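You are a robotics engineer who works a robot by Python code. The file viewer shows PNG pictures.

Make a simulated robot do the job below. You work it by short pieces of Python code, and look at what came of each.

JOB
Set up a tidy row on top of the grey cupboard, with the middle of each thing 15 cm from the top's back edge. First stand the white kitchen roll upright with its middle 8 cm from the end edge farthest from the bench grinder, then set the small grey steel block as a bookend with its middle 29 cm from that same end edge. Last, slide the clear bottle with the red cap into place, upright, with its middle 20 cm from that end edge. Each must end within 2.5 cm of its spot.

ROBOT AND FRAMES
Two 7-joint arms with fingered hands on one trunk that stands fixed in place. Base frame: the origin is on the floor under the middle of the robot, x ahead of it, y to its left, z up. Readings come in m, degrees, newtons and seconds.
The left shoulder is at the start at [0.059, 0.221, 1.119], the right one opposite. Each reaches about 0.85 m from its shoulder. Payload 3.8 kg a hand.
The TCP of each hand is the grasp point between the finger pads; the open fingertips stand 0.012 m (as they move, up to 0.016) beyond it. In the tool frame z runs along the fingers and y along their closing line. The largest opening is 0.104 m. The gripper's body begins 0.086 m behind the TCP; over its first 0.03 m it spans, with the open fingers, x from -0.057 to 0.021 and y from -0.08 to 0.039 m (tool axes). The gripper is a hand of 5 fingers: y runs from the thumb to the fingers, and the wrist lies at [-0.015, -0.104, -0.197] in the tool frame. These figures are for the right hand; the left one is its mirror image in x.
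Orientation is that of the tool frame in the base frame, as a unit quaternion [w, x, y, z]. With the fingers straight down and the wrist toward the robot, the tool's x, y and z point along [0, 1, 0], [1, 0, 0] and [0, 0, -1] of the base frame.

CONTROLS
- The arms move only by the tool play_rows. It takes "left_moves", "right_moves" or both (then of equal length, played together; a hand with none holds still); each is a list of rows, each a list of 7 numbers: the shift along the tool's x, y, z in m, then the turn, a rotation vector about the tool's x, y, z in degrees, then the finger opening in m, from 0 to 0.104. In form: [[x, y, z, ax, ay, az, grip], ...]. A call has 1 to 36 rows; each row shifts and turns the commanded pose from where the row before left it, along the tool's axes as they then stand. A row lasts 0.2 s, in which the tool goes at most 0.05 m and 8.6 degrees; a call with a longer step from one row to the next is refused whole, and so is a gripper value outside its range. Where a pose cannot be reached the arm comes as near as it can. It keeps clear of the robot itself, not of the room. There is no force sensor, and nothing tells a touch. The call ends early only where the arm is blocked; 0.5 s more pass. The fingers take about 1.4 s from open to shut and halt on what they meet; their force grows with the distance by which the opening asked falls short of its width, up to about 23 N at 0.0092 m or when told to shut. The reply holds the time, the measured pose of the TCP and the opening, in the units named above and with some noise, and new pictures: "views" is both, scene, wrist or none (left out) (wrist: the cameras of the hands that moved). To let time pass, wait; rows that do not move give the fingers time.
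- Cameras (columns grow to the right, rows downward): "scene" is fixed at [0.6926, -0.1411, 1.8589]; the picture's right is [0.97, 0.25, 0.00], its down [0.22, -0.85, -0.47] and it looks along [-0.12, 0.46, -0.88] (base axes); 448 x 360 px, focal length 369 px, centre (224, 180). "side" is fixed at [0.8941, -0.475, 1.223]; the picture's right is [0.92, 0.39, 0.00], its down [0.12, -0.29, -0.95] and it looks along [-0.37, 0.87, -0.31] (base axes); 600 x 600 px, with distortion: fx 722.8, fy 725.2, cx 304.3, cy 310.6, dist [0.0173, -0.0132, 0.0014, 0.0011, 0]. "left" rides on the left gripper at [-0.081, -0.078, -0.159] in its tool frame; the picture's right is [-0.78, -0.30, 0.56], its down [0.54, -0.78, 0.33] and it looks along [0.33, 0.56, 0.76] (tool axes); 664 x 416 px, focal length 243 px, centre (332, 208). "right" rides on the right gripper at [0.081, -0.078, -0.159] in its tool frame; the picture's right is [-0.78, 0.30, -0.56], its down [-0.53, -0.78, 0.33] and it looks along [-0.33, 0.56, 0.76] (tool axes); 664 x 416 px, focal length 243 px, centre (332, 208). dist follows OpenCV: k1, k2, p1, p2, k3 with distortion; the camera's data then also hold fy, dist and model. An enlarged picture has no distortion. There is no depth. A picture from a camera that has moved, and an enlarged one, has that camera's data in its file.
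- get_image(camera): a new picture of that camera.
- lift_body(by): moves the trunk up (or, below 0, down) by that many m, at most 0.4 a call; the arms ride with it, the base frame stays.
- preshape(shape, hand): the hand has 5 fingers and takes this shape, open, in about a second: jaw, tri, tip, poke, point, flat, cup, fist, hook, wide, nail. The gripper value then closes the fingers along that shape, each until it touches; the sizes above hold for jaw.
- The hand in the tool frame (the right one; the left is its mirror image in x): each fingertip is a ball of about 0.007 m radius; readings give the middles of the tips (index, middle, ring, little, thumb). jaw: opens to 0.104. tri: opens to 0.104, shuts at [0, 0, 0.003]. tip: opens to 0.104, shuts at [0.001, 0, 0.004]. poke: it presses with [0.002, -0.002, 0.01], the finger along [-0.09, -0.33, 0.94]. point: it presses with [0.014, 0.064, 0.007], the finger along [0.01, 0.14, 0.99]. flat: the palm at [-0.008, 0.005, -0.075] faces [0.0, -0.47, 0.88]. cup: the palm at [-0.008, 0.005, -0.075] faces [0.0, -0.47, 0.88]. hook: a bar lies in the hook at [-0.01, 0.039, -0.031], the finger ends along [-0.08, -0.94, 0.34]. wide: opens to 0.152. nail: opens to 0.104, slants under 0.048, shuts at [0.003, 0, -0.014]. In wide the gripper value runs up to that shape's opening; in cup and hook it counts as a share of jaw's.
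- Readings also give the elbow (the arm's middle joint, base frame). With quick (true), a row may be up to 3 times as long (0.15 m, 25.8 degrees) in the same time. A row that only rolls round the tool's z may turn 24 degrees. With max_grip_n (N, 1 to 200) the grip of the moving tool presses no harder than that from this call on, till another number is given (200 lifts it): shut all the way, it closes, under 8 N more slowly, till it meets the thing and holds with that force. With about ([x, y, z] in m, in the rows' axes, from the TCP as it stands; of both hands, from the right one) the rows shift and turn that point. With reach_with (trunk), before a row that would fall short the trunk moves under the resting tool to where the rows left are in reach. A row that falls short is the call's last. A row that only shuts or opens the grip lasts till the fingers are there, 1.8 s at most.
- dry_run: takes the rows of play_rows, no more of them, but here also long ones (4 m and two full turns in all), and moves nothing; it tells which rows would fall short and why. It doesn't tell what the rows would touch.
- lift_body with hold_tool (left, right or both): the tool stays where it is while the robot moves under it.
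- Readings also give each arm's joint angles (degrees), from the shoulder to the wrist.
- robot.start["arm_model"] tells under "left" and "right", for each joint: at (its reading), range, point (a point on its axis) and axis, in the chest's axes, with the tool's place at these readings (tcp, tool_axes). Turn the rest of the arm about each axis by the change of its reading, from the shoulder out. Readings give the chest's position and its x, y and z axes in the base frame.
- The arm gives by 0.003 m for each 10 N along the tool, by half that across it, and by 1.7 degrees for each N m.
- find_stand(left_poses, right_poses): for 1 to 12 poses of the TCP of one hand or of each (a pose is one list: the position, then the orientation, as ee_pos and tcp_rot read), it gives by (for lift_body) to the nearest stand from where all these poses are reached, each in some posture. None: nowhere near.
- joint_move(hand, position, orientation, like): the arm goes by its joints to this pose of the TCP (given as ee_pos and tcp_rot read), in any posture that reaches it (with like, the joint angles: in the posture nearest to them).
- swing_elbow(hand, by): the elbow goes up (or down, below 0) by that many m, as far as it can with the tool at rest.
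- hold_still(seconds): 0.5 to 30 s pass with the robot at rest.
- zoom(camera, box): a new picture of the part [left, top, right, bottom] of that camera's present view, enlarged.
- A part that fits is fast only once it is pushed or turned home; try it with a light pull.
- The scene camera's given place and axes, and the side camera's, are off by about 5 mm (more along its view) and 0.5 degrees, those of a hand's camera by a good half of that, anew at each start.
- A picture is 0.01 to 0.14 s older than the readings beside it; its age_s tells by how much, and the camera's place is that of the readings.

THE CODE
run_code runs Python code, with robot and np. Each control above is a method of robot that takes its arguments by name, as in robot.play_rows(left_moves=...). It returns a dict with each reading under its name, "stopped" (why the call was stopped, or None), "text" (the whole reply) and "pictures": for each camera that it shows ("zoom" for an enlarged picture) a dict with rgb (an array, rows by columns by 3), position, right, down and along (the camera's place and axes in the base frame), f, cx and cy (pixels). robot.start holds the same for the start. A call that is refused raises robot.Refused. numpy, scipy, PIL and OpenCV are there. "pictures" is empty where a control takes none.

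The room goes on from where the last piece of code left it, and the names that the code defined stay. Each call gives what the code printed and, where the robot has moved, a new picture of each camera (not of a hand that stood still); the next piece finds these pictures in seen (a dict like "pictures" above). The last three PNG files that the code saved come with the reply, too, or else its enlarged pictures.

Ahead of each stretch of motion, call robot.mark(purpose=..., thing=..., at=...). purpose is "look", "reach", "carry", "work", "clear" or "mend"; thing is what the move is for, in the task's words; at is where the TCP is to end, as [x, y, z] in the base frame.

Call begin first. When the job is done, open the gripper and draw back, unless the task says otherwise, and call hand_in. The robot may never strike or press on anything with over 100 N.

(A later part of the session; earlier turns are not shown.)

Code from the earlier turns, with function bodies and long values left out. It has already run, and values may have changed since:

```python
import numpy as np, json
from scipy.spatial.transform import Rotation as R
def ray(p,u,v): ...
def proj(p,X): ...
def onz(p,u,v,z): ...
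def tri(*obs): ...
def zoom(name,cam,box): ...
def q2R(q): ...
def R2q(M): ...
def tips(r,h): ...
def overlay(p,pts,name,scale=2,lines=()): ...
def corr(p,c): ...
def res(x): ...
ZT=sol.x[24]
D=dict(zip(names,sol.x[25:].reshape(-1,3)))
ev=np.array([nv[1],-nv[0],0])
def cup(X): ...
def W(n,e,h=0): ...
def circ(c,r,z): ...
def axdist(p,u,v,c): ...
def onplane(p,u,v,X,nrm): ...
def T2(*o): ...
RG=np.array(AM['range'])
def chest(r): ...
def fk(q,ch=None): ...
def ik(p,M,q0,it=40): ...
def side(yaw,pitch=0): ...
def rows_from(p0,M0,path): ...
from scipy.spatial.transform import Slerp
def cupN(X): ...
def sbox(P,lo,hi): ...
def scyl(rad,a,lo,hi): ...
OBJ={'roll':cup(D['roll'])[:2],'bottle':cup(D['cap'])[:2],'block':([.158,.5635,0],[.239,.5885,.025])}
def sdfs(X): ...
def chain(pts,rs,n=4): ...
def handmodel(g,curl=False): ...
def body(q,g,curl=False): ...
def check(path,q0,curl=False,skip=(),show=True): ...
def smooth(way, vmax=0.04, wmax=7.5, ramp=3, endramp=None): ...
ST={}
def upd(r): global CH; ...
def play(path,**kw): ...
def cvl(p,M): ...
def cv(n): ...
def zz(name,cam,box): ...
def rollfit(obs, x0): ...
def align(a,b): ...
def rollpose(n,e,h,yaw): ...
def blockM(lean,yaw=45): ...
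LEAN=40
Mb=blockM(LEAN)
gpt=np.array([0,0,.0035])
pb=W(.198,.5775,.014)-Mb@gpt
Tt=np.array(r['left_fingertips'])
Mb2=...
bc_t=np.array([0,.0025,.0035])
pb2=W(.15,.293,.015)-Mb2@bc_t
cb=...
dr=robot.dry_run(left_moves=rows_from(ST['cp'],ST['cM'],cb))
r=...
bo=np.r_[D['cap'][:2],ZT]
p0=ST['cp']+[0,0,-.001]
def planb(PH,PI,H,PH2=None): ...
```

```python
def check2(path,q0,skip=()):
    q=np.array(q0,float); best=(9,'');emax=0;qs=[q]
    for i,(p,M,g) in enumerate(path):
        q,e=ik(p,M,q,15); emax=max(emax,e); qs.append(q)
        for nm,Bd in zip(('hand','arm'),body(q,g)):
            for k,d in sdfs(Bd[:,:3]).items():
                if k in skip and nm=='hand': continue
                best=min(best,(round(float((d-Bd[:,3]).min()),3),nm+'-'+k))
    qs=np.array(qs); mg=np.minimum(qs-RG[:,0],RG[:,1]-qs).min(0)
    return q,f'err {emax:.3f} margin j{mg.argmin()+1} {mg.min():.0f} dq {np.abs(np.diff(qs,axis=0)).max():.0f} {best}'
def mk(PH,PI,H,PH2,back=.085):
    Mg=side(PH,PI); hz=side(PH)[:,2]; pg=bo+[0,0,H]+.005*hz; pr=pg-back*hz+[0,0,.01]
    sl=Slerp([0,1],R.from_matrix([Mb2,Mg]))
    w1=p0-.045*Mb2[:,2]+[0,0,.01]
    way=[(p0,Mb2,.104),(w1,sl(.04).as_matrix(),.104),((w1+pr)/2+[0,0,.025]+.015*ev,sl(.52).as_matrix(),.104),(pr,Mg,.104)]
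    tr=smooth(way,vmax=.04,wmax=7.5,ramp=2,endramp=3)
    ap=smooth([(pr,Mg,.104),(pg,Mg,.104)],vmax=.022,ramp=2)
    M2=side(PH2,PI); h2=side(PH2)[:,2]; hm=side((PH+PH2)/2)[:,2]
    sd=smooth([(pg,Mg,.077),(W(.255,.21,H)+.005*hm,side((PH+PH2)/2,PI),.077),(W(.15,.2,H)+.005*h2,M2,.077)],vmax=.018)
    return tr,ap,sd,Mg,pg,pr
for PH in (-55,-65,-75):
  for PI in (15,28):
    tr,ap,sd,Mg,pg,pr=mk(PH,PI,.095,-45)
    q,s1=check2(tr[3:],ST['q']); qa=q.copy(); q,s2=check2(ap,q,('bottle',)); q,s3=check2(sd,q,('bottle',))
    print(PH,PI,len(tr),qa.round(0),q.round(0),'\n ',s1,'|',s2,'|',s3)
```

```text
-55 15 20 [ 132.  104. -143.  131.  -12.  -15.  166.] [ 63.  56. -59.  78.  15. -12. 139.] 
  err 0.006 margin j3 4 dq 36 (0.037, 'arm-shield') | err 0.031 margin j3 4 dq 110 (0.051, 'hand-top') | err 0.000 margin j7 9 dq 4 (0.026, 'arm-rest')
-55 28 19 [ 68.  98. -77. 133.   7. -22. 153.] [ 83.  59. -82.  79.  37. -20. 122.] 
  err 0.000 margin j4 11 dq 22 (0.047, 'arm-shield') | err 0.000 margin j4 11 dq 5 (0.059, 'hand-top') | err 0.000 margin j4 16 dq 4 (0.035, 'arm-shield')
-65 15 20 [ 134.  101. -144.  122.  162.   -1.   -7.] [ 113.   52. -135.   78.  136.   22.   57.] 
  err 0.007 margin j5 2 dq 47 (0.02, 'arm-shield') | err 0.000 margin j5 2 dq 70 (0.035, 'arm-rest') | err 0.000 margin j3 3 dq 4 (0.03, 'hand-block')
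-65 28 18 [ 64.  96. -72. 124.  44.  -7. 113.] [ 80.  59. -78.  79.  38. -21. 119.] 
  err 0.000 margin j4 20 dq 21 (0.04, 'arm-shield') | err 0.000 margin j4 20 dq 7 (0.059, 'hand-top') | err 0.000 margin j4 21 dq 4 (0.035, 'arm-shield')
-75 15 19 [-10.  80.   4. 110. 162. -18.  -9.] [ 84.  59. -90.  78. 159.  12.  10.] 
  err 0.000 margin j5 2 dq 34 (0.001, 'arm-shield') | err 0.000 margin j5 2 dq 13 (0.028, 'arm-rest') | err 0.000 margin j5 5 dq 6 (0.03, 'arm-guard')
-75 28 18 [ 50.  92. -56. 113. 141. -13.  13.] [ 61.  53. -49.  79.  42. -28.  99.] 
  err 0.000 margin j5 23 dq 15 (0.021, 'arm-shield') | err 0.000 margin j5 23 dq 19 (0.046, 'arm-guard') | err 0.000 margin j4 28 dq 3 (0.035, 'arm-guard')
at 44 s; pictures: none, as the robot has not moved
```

```python
def traj(path,q0):
    q=np.array(q0,float);qs=[]
    for p,M,g in path: q,e=ik(p,M,q,15); qs.append(q)
    return np.array(qs)
for PH,PI,PH2 in [(-35,32,-30),(-45,32,-35),(-52,32,-35),(-58,32,-35),(-52,26,-35)]:
    tr,ap,sd,Mg,pg,pr=mk(PH,PI,.09,PH2,back=.07)
    q,s1=check2(tr[3:],ST['q']); qa=q.copy(); q,s2=check2(ap,q); q,s3=check2(sd,q,('bottle',))
    Q=traj(tr+ap+sd,ST['q'])
    print(PH,PI,len(tr),qa.round(0),q.round(0),'j6 max',Q[:,5].max().round(0),'\n ',s1,'|',s2,'|',s3)
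    print('  ',robot.dry_run(left_moves=rows_from(ST['cp'],ST['cM'],tr+[ap[-1],sd[len(sd)//2],sd[-1]]))['text'].split('\n')[0])
```

```text
-35 32 20 [ 47.  82. -55. 140.   8. -63. 153.] [ 66.  51. -56.  84.  19. -46. 127.] j6 max -41.0 
  err 0.017 margin j4 4 dq 30 (0.025, 'hand-bottle') | err 0.010 margin j4 4 dq 5 (0.001, 'hand-bottle') | err 0.000 margin j4 12 dq 4 (0.017, 'arm-bottle')
   every row is in reach
-45 32 19 [ 50.  92. -58. 140.  10. -45. 152.] [ 67.  53. -58.  83.  25. -40. 122.] j6 max -34.0 
  err 0.000 margin j4 4 dq 27 (0.038, 'hand-bottle') | err 0.000 margin j4 4 dq 5 (0.001, 'hand-bottle') | err 0.000 margin j4 13 dq 4 (0.033, 'hand-block')
   every row is in reach
-52 32 19 [ 54.  94. -61. 135.  14. -33. 146.] [ 69.  54. -61.  83.  25. -40. 123.] j6 max -28.0 
  err 0.000 margin j4 9 dq 24 (0.038, 'hand-bottle') | err 0.000 margin j4 9 dq 5 (0.001, 'hand-bottle') | err 0.000 margin j4 15 dq 4 (0.034, 'hand-block')
   every row is in reach
-58 32 18 [ 56.  95. -63. 131.  22. -23. 137.] [ 69.  54. -61.  83.  25. -40. 123.] j6 max -22.0 
  err 0.000 margin j4 13 dq 23 (0.038, 'hand-bottle') | err 0.000 margin j4 13 dq 4 (0.001, 'hand-bottle') | err 0.000 margin j4 18 dq 4 (0.034, 'hand-block')
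   every row is in reach
-52 26 19 [ 58.  95. -70. 135.  -2. -29. 162.] [ 72.  56. -69.  83.  17. -33. 138.] j6 max -21.0 
  err 0.000 margin j4 9 dq 23 (0.038, 'hand-bottle') | err 0.000 margin j4 9 dq 4 (0.002, 'hand-bottle') | err 0.000 margin j4 16 dq 4 (0.031, 'hand-block')
   every row is in reach
at 44 s; pictures: scene, side
```

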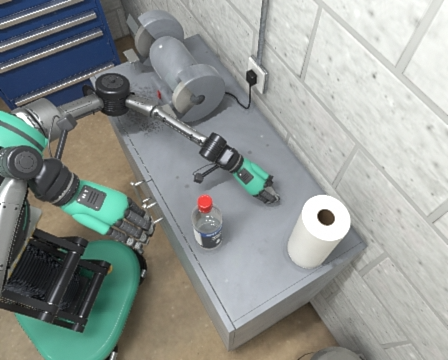

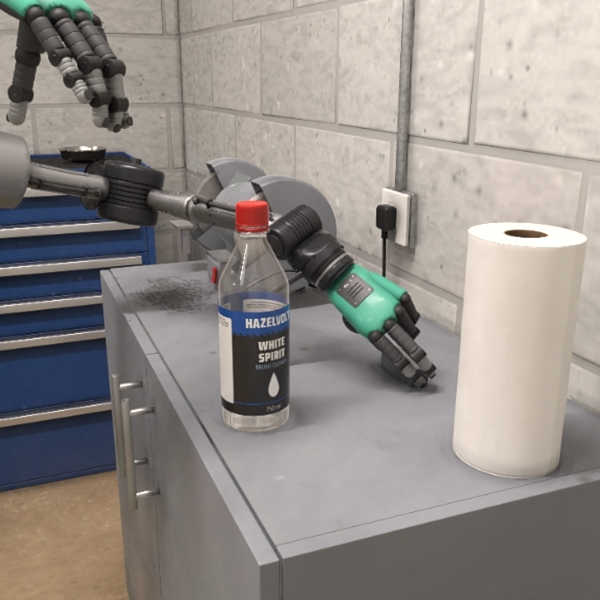

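```python
PH,PI,HB,PH2=-57,28,.09,-42
tr,ap,sd,Mg,pg,pr=mk(PH,PI,HB,PH2,back=.078)
q=check(tr,ST['q']); q=check(ap,q); q=check(sd,q,skip=('bottle',))
dr=robot.dry_run(left_moves=rows_from(ST['cp'],ST['cM'],tr+[ap[-1],sd[len(sd)//2],sd[-1]])); print(dr['text'])
if 'every row is in reach' in dr['text']:
    robot.mark(purpose='clear',thing='small grey steel block',at=[float(v) for v in p0-.045*Mb2[:,2]])
    r=play([(p0,Mb2,.06),(p0,Mb2,.104)])
    if r['left_opening']>.09:
        robot.mark(purpose='reach',thing='clear bottle with the red cap',at=[float(v) for v in pg])
        r=play(tr)
        if not r['stopped'] and np.linalg.norm(ST['p']-ST['cp'])<.01:
            r=robot.preshape(shape='jaw',hand='left'); upd(r); print(r['left_fingertips'])
        zz('k_sc','scene',[160,150,300,260]); zz('k_sd','side',[160,190,460,450]); zz('k_l','left',[200,30,560,400]);
```

```text
19 rows; ik err 0.0002 q [ 65.  96. -75. 131.   8. -20. 151.] elbow [0.0605 0.5136 1.1286] max dq 20.0 
   {'hand-top': (0.02, 0), 'hand-bottle': (0.044, 18), 'hand-block': (0.011, 0), 'arm-guard': (0.036, 0), 'arm-shield': (0.037, 0)}
5 rows; ik err 0.0002 q [ 66.  79. -73. 127.  11. -32. 145.] elbow [0.1314 0.5019 1.081 ] max dq 4.0 
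   {'hand-top': (0.054, 4), 'hand-bottle': (0.001, 4)}
15 rows; ik err 0.0002 q [ 78.  58. -77.  80.  30. -25. 127.] elbow [0.2283 0.4526 1.0609] max dq 4.0 
   {'hand-top': (0.054, 14), 'hand-roll': (0.049, 10), 'hand-block': (0.034, 10), 'arm-guard': (0.039, 14), 'arm-shield': (0.04, 14)}
every row is in reach
left fingertips at the last pose, as now bent (base frame): [[0.782, 0.345, 0.945], [0.777, 0.351, 0.93], [0.691, 0.36, 0.947], [0.682, 0.365, 0.939], [0.719, 0.282, 0.938]]
t 46.4 stopped None tcp [0.6726 0.3854 0.8654] cup [0.1528 0.2957 0.0172] open 0.0977 q [ 66.9  62.  -61.3  86.4  54.2 -38.8 -27.7] elbow [0.1992, 0.4668, 1.0446] chest [0.02, -0.0011, 1.1266]
  err [-0.0005 -0.0003  0.0005] [ 0.43 -0.11  0.07]
t 51.0 stopped None tcp [0.5139 0.2537 0.9477] cup [0.3581 0.315  0.0995] open 0.0977 q [ 62.6  96.3 -72.8 131.6   5.5 -20.5 153.1] elbow [0.0628, 0.515, 1.1311] chest [0.0199, -0.001, 1.1266]
  err [ 0.0003 -0.0003 -0.0005] [ 0.13 -0.24  0.03]
t 52.3 stopped None tcp [0.5141 0.2537 0.9482] cup [0.358  0.3148 0.1   ] open 0.0987 q [ 62.6  96.3 -72.6 131.6   5.9 -20.5 152.7] elbow [0.0628, 0.515, 1.1311] chest [0.0199, -0.001, 1.1266]
[[-0.0056, 0.0587, 0.0034], [0.0101, 0.0591, 0.0045], [0.0269, 0.0511, 0.0017], [0.0444, 0.0494, -0.0149], [-0.0003, -0.0585, 0.0018]]
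at 52 s; pictures: scene, left, side, k_sc.png, k_sd.png, k_l.png
```

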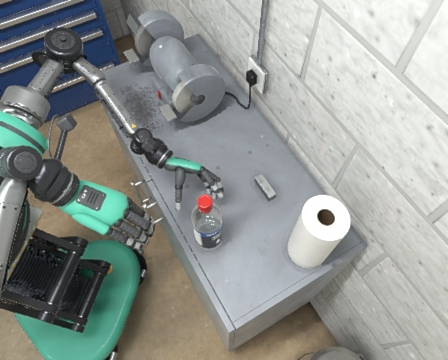

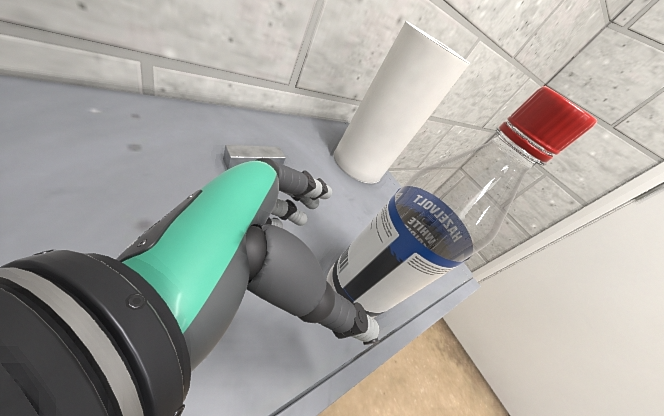

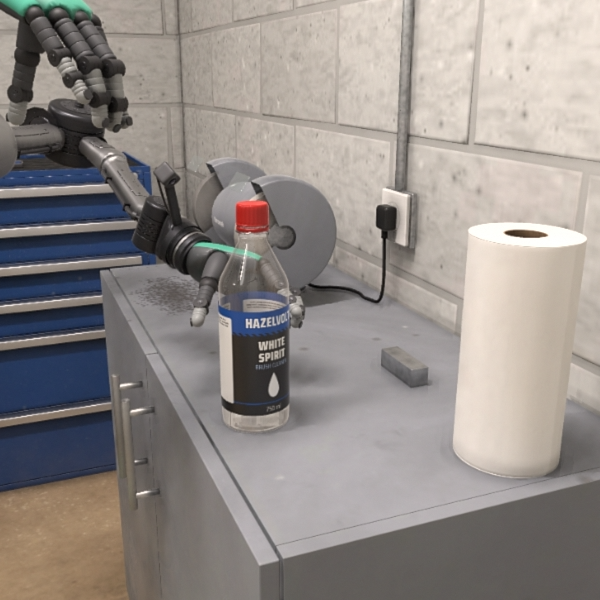

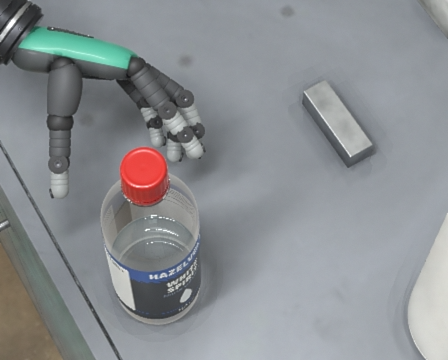

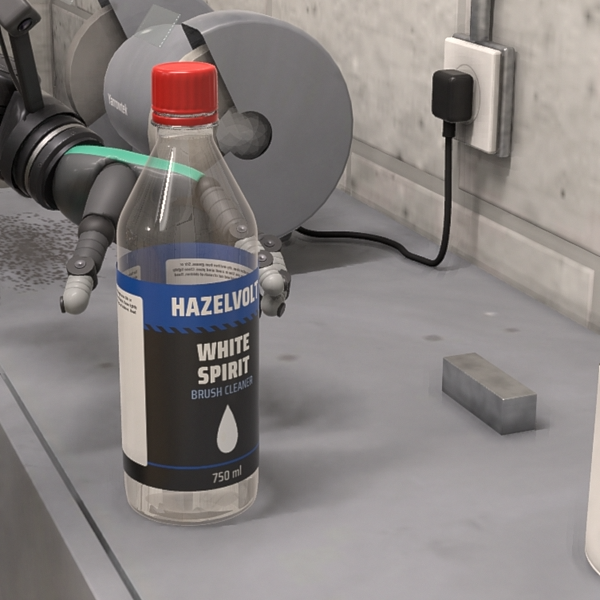

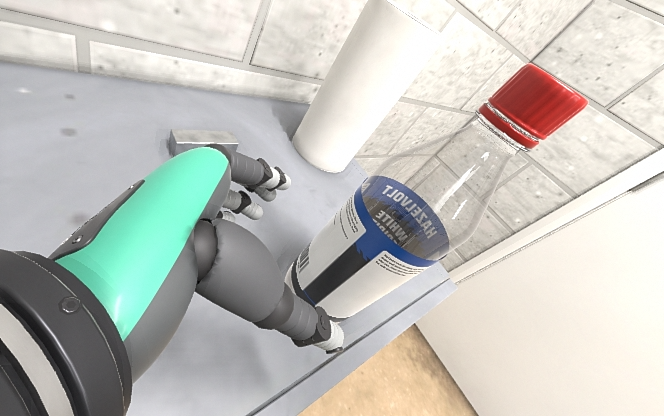

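```python
cs=[T2(('k_sc',351,157),('k_sd',503,398)),T2(('k_sc',373,145),('k_sd',537,394)),T2(('k_sc',304,92),('k_sd',443,357)),T2(('k_sc',326,81),('k_sd',475,352))]
for c_ in cs: print(c_)
print('block centre',np.mean([c_[0] for c_ in cs],0))
X,e=tri((cv('k_sc'),144,168),(cv('k_sd'),184,68)); print('cap',X,cup(X),e)
print([axdist(cv('k_l'),u,v,X) for u,v in [(362,183),(448,255),(297,262),(530,64),(587,100)]])
print([axdist(cv('k_sd'),u,v,X) for u,v in [(117,260),(259,260),(124,470),(259,470)]])
```

```text
(array([0.1647, 0.2544, 0.026 ]), [0.0004, 0.0004])
(array([0.1399, 0.2549, 0.0246]), [0.0003, 0.0003])
(array([0.1648, 0.3338, 0.025 ]), [0.0002, 0.0002])
(array([0.1406, 0.3332, 0.0254]), [0.0002, 0.0002])
block centre [0.1525 0.2941 0.0253]
cap [0.5533 0.193  1.0958] [0.3732 0.2441 0.2476] [0.0001, 0.0001]
[(-0.039, 0.1362), (0.039, 0.1441), (-0.0352, 0.0131), (-0.0156, 0.2473), (0.0145, 0.2477)]
[(-0.038, 0.1447), (0.0385, 0.1432), (-0.0384, 0.0207), (0.038, 0.0182)]
at 52 s; pictures: none, as the robot has not moved
```

```python
OBJ['block']=([.14,.2545,0],[.165,.334,.025])
hz=side(PH)[:,2]; pg=np.r_[X[:2],ZT+HB]+.003*hz
ap=smooth([(ST['cp'],Mg,.104),(pg,Mg,.104)],vmax=.02,ramp=2,endramp=3)
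check(ap,ST['q'])
robot.mark(purpose='reach',thing='clear bottle with the red cap',at=[float(v) for v in pg])
r=play(ap+[(pg,Mg,.06)],max_grip_n=9); print(r['left_fingertips'])
zz('m_sc','scene',[160,150,300,260]); zz('m_sd','side',[160,190,460,450]);
```

```text
6 rows; ik err 0.0001 q [ 63.  80. -71. 127.  11. -32. 144.] elbow [0.1288 0.5023 1.0803] max dq 4.0 
   {'hand-top': (0.054, 5), 'hand-bottle': (0.003, 5)}
t 55.1 stopped None tcp [0.5536 0.1905 0.9379] cup [0.3748 0.2422 0.0897] open 0.067 q [ 62.7  79.6 -70.4 127.1  10.3 -32.6 144.8] elbow [0.1321, 0.5039, 1.0813] chest [0.0198, -0.0011, 1.1267]
  err [-0.0014  0.0001 -0.0003] [ 0.3  -0.34  0.13]
[[-0.0067, 0.0413, 0.0041], [0.011, 0.0437, 0.0037], [0.0267, 0.0412, 0.0003], [0.0434, 0.0402, -0.0127], [-0.0002, -0.0391, 0.0034]]
at 55 s; pictures: scene, left, side, m_sc.png, m_sd.png
```

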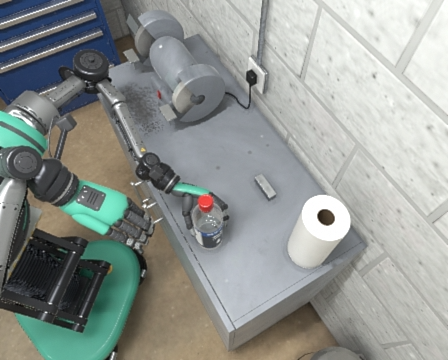

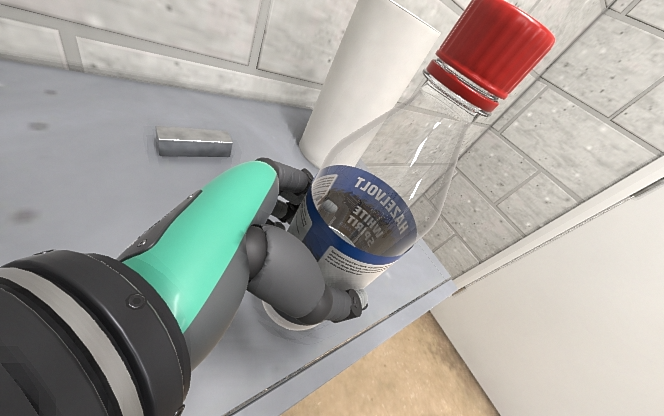

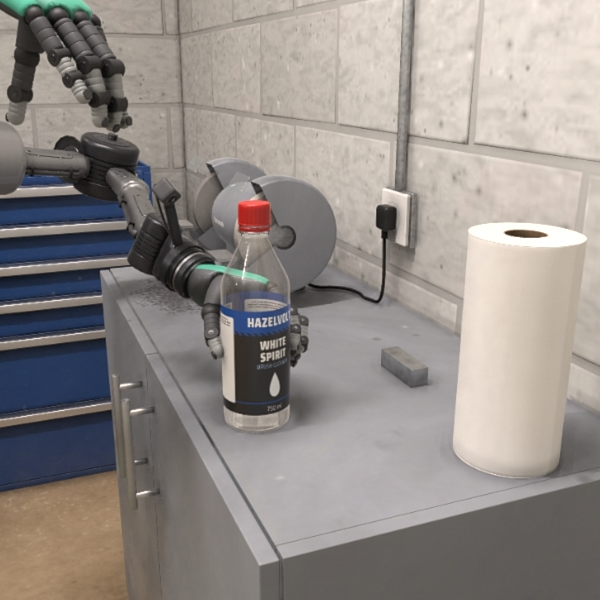

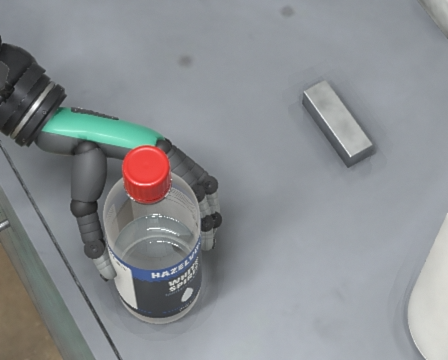

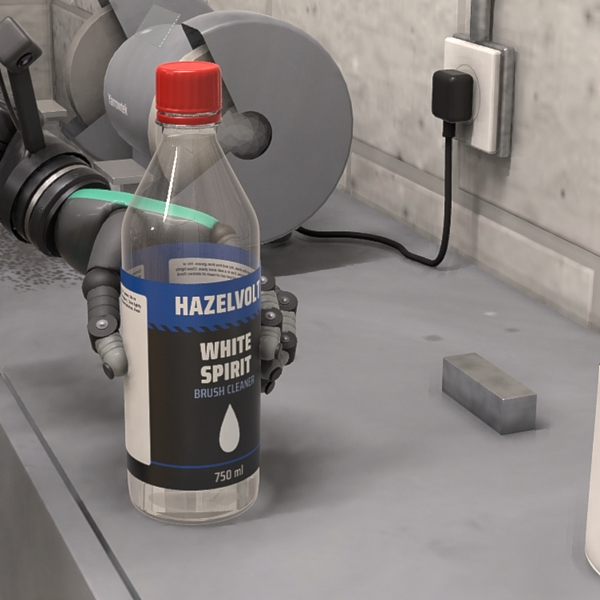

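```python
Xc,e=tri((cv('m_sc'),147,166),(cv('m_sd'),189,67)); print(cup(Xc),e)
base=np.r_[Xc[:2]*.5+X[:2]*.5,ZT]
b_t=Mg.T@(base-pg)
def bpose(n,e,yaw,dz=-.0015):
    M=side(yaw,PI); return (W(n,e,dz)-M@b_t,M,.06)
sd=smooth([(pg,Mg,.06),bpose(.35,.237,-55.5),bpose(.27,.212,-50),bpose(.205,.201,-45.5)],vmax=.016,ramp=4,endramp=3)
check(sd,ST['q'],skip=('bottle',))
robot.mark(purpose='work',thing='clear bottle with the red cap',at=[float(v) for v in bpose(.15,.2,PH2)[0]])
r=play(sd); print(r['left_fingertips'])
zz('n_sc','scene',[220,140,360,252]); zz('n_sd','side',[280,180,560,460]);
```

```text
[0.3706 0.2442 0.2479] [0.0003, 0.0003]
14 rows; ik err 0.0002 q [ 73.  63. -72.  93.  25. -28. 131.] elbow [0.2038 0.4669 1.056 ] max dq 3.0 
   {'hand-top': (0.052, 2), 'hand-roll': (0.051, 13), 'hand-block': (0.033, 13), 'arm-guard': (0.048, 13), 'arm-shield': (0.054, 13)}
t 58.3 stopped None tcp [0.7034 0.2783 0.938 ] cup [0.2068 0.1982 0.0898] open 0.0688 q [ 75.1  63.3 -75.2  93.6  23.8 -28.  133. ] elbow [0.2026, 0.4724, 1.0611] chest [0.0195, -0.0013, 1.1262]
  err [-0.0007  0.      0.0013] [ 0.17 -0.28 -0.2 ]
[[-0.0067, 0.0413, 0.0041], [0.011, 0.0437, 0.0037], [0.0283, 0.0411, 0.0004], [0.0434, 0.0402, -0.0127], [-0.0002, -0.0391, 0.0034]]
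at 58 s; pictures: scene, left, side, n_sc.png, n_sd.png
```

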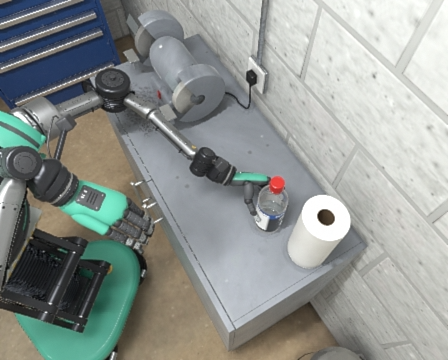

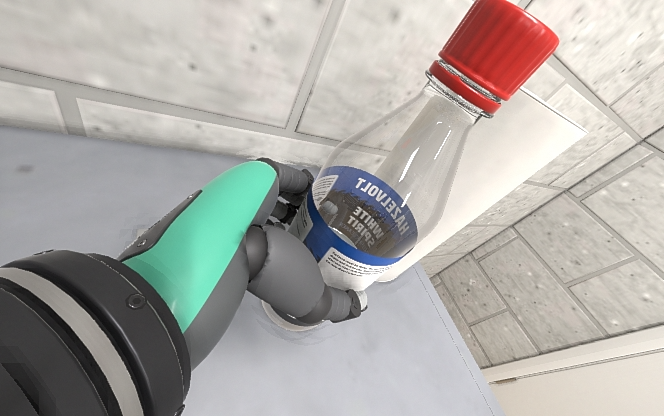

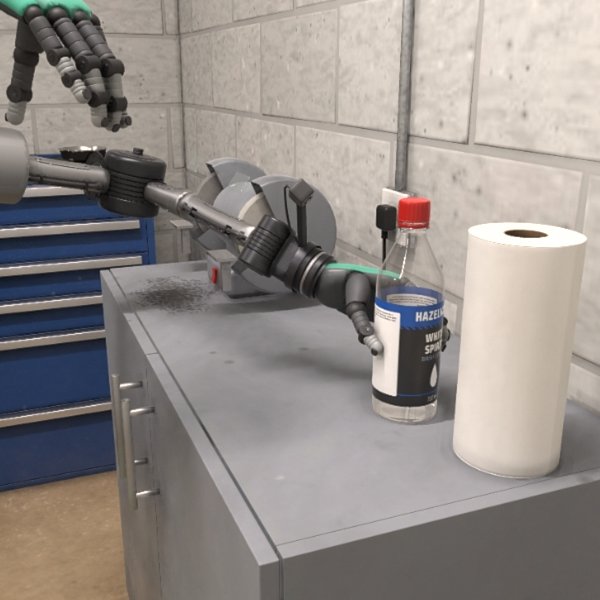

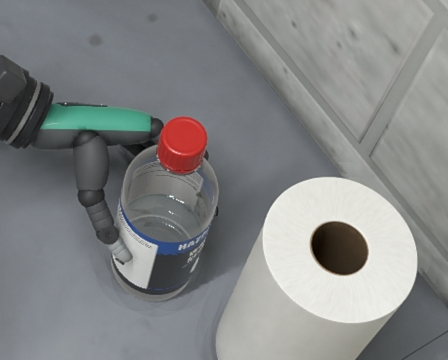

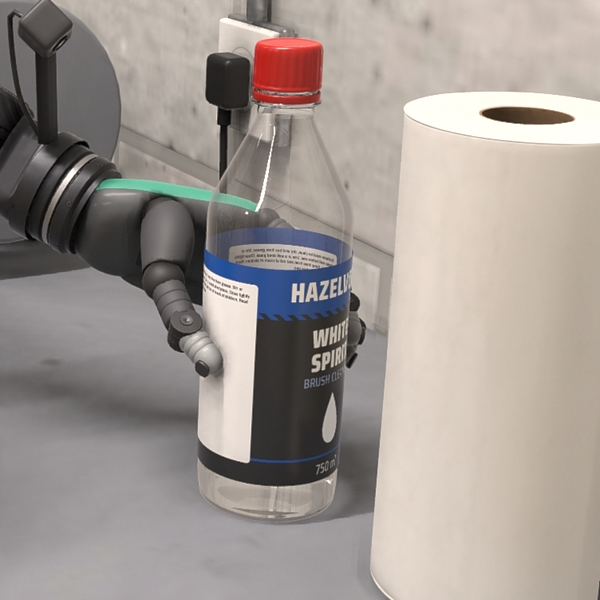

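```python
Xc,e=tri((cv('n_sc'),184,136),(cv('n_sd'),289,45)); cc=cup(Xc); print(cc,e)
print([axdist(cv('n_sd'),u,v,Xc) for u,v in [(205,250),(353,245),(197,460),(340,460)]])
dn,de=.151-cc[0],.2-cc[1]; print(dn,de)
if abs(dn+.055)<.012 and abs(de)<.008:
    e_=bpose(.205+dn,.201+de,PH2,-.002)
    sd=smooth([(ST['cp'],ST['cM'],.06),e_],vmax=.013,ramp=3,endramp=3)
    check(sd,ST['q'],skip=('bottle',))
    robot.mark(purpose='work',thing='clear bottle with the red cap',at=[float(v) for v in e_[0]])
    r=play(sd)
    zz('p_sc','scene',[220,140,360,252]); zz('p_sd','side',[280,180,560,460]);
```

```text
[0.2042 0.2021 0.2465] [0.0003, 0.0003]
[(-0.038, 0.1384), (0.0379, 0.1447), (-0.0384, 0.0184), (0.0384, 0.0238)]
-0.05318655306331144 -0.002075010982203057
7 rows; ik err 0.0002 q [ 78.  58. -77.  81.  29. -25. 128.] elbow [0.2267 0.453  1.0609] max dq 2.0 
   {'hand-top': (0.052, 6), 'hand-roll': (0.05, 1), 'hand-block': (0.032, 2), 'arm-guard': (0.039, 6), 'arm-shield': (0.041, 6)}
t 60.1 stopped None tcp [0.7426 0.3149 0.9374] cup [0.1532 0.1963 0.0892] open 0.0682 q [ 77.4  58.5 -75.6  81.9  28.4 -25.3 128.2] elbow [0.223, 0.4566, 1.0579] chest [0.0187, -0.0006, 1.1264]
  err [-0.0008  0.0003  0.0012] [ 0.23 -0.12 -0.08]
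at 60 s; pictures: scene, left, side, p_sc.png, p_sd.png
```

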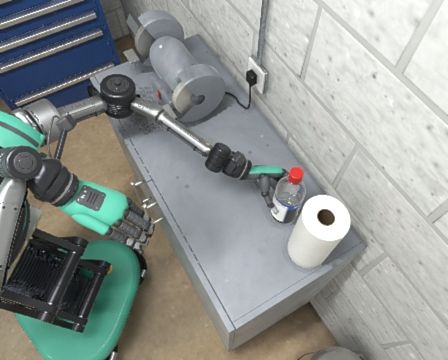

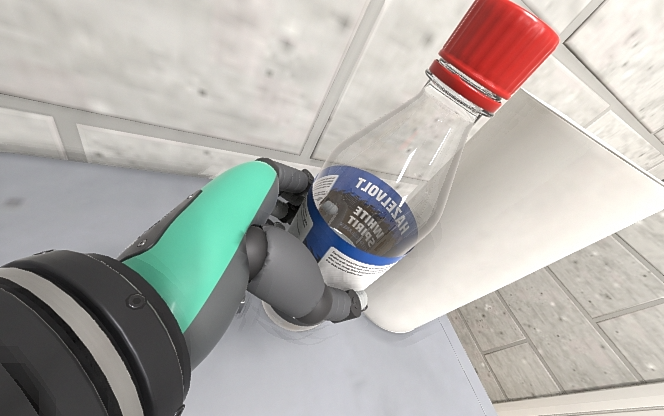

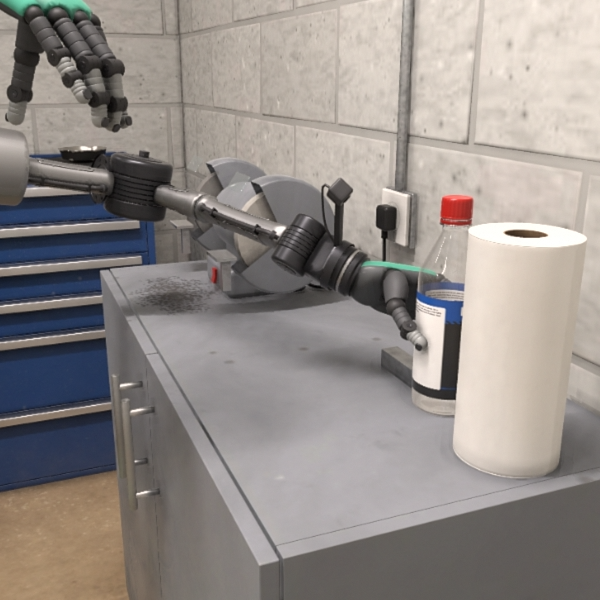

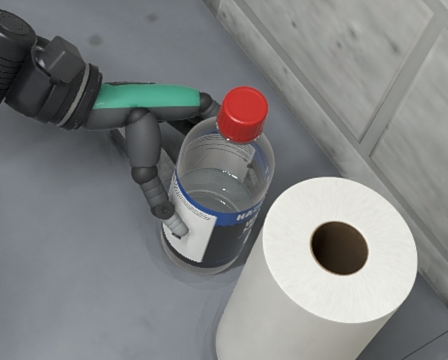

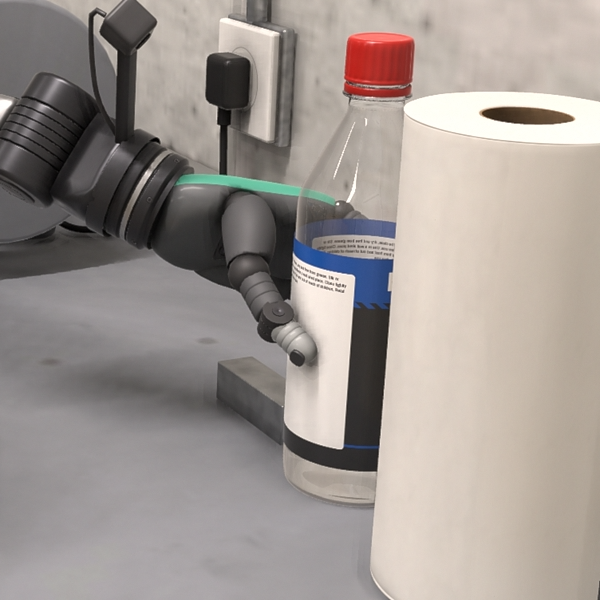

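```python
Xc,e=tri((cv('p_sc'),246,106),(cv('p_sd'),381,39)); cc=cup(Xc); print(cc,e); OBJ['bottle']=cc[:2]
p0=ST['cp']+[0,0,.001];M0=ST['cM'];h2=side(PH2)[:,2]
pe=W(.235,.33,.20)
rt=smooth([(p0,M0,.104),(p0-.065*h2+[0,0,.03],M0,.104),(pe,M0,.104)],vmax=.03,ramp=3)
check(rt,ST['q'])
dr=robot.dry_run(left_moves=rows_from(ST['cp'],ST['cM'],rt)); print(dr['text'])
if 'every row is in reach' in dr['text'] and np.hypot(cc[0]-.15,cc[1]-.2)<.008:
    robot.mark(purpose='clear',thing='clear bottle with the red cap',at=[float(v) for v in pe])
    r=play([(ST['cp'],M0,.104)])
    if r['left_opening']>.09:
        r=play(rt)
        zz('q_sc','scene',[225,150,375,280]); zz('q_sd','side',[320,180,600,500]); zz('q_l','left',[200,0,664,330])
```

```text
[0.1513 0.1998 0.2467] [0.0, 0.0]
9 rows; ik err 0.0 q [ 84.  92. -73. 118.  46. -33. 122.] elbow [0.0783 0.5132 1.123 ] max dq 7.0 
   {'hand-top': (0.056, 0), 'hand-bottle': (0.006, 0), 'hand-block': (0.051, 0), 'arm-guard': (0.033, 2), 'arm-shield': (0.025, 3)}
every row is in reach
left fingertips at the last pose, as now bent (base frame): [[0.622, 0.378, 1.052], [0.618, 0.385, 1.037], [0.607, 0.39, 1.024], [0.593, 0.403, 1.016], [0.565, 0.32, 1.047]]
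t 61.6 stopped None tcp [0.7417 0.3138 0.9373] cup [0.1546 0.1962 0.0891] open 0.101 q [ 77.3  58.5 -75.6  81.8  28.3 -25.2 128.2] elbow [0.223, 0.4566, 1.0579] chest [0.02, -0.0003, 1.1272]
  err [-0.0017 -0.0008  0.0011] [ 0.23 -0.12 -0.08]
t 63.8 stopped None tcp [0.5876 0.3511 1.0485] cup [0.2371 0.3316 0.2003] open 0.101 q [ 80.2  92.4 -69.4 118.9  44.8 -33.  123.3] elbow [0.0755, 0.5123, 1.124] chest [0.0198, -0.0003, 1.1272]
  err [-0.0026 -0.0004  0.0003] [ 0.12 -0.25 -0.01]
at 64 s; pictures: scene, left, side, q_sc.png, q_sd.png, q_l.png
```

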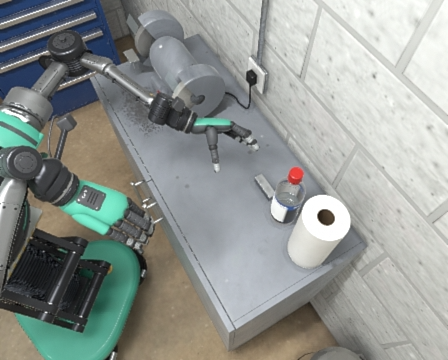

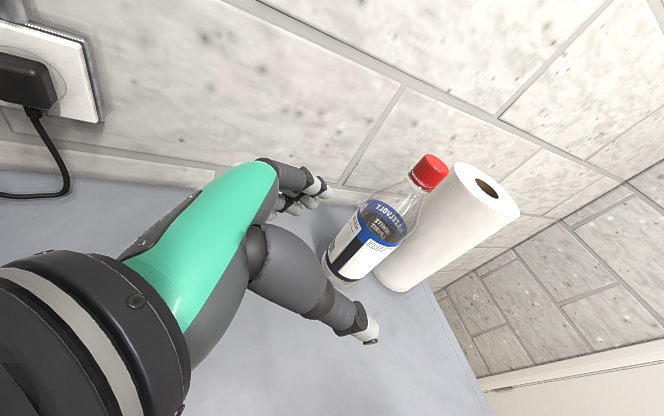

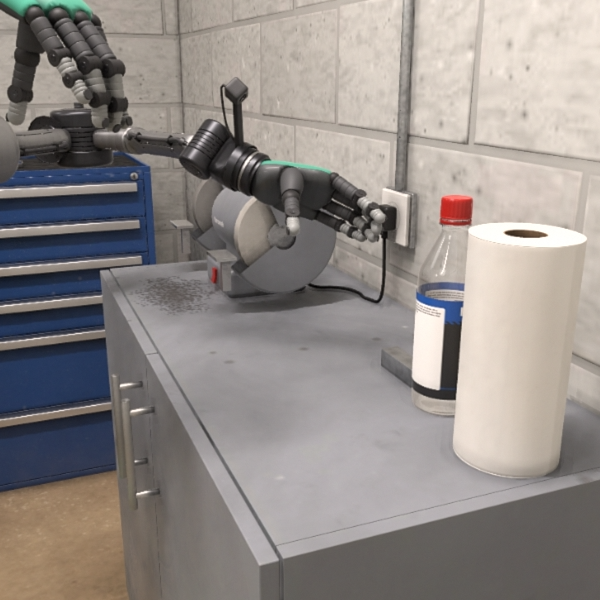

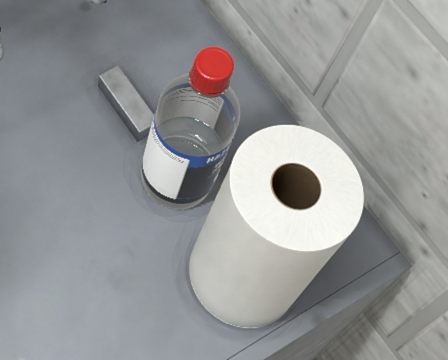

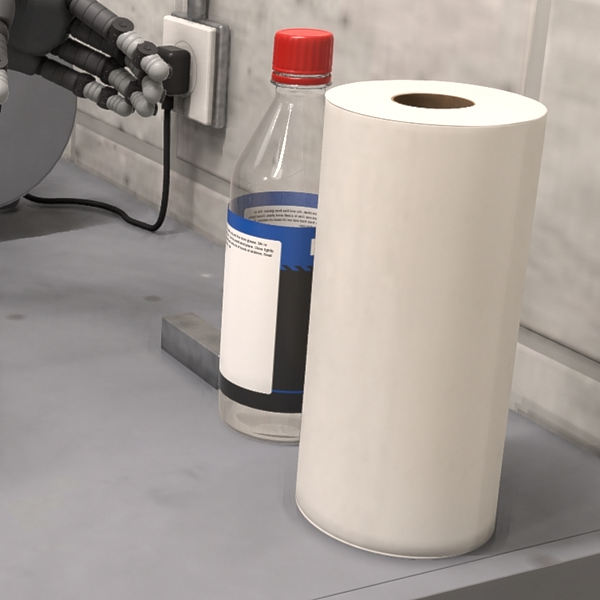

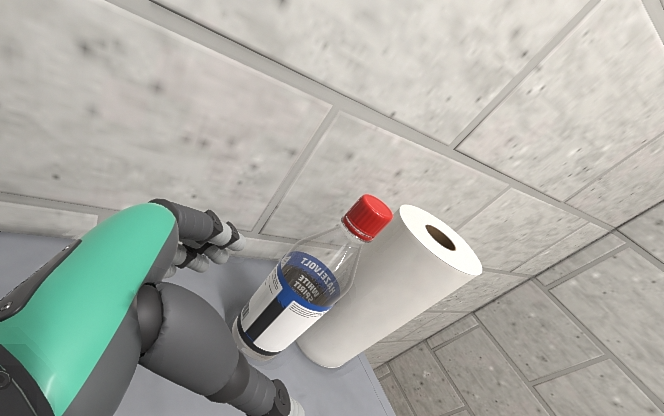

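```python
print('roll',T2(('q_sc',296,186),('q_sd',433,101),('q_l',440,238)))
print('bottle',T2(('q_sc',214,63),('q_sd',304,34)))
c=cv('q_sc')
cs=np.array([cup(onz(c,u,v,ZT+.025)) for u,v in [(98,76),(119,65),(140,132)]]); print(cs,'block centre',(cs[1]+cs[2])/2)
print('corner',cup(onz(c,412,265,ZT)))
overlay(c,[W(.15,.29,.025),W(.15,.2,.248),W(.15,.08,.23)],'o1',2,[[W(.434,0),W(0,0),W(0,.5)]])
```

```text
roll (array([0.1544, 0.0792, 0.2299]), [0.0008, 0.0012, 0.0018])
bottle (array([0.1517, 0.2007, 0.2465]), [0.0002, 0.0002])
[[0.1658 0.3347 0.025 ]
 [0.1385 0.3347 0.025 ]
 [0.1637 0.2551 0.025 ]] block centre [0.1511 0.2949 0.025 ]
corner [-0.0006 -0.0006  0.    ]
at 64 s; pictures: o1.png
```

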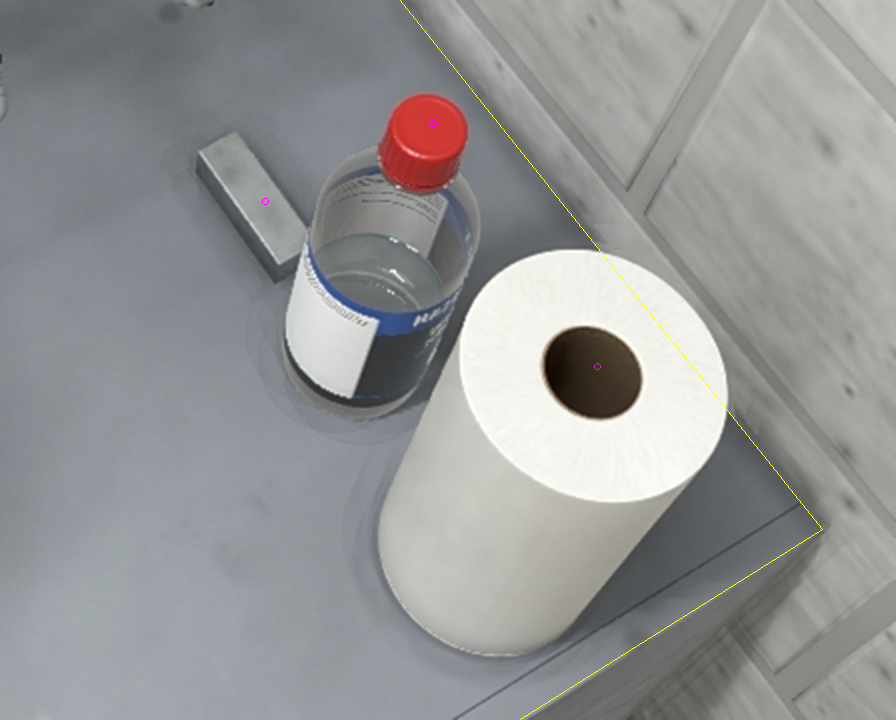

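Request:
hand_in()

```text
Handed in.
```

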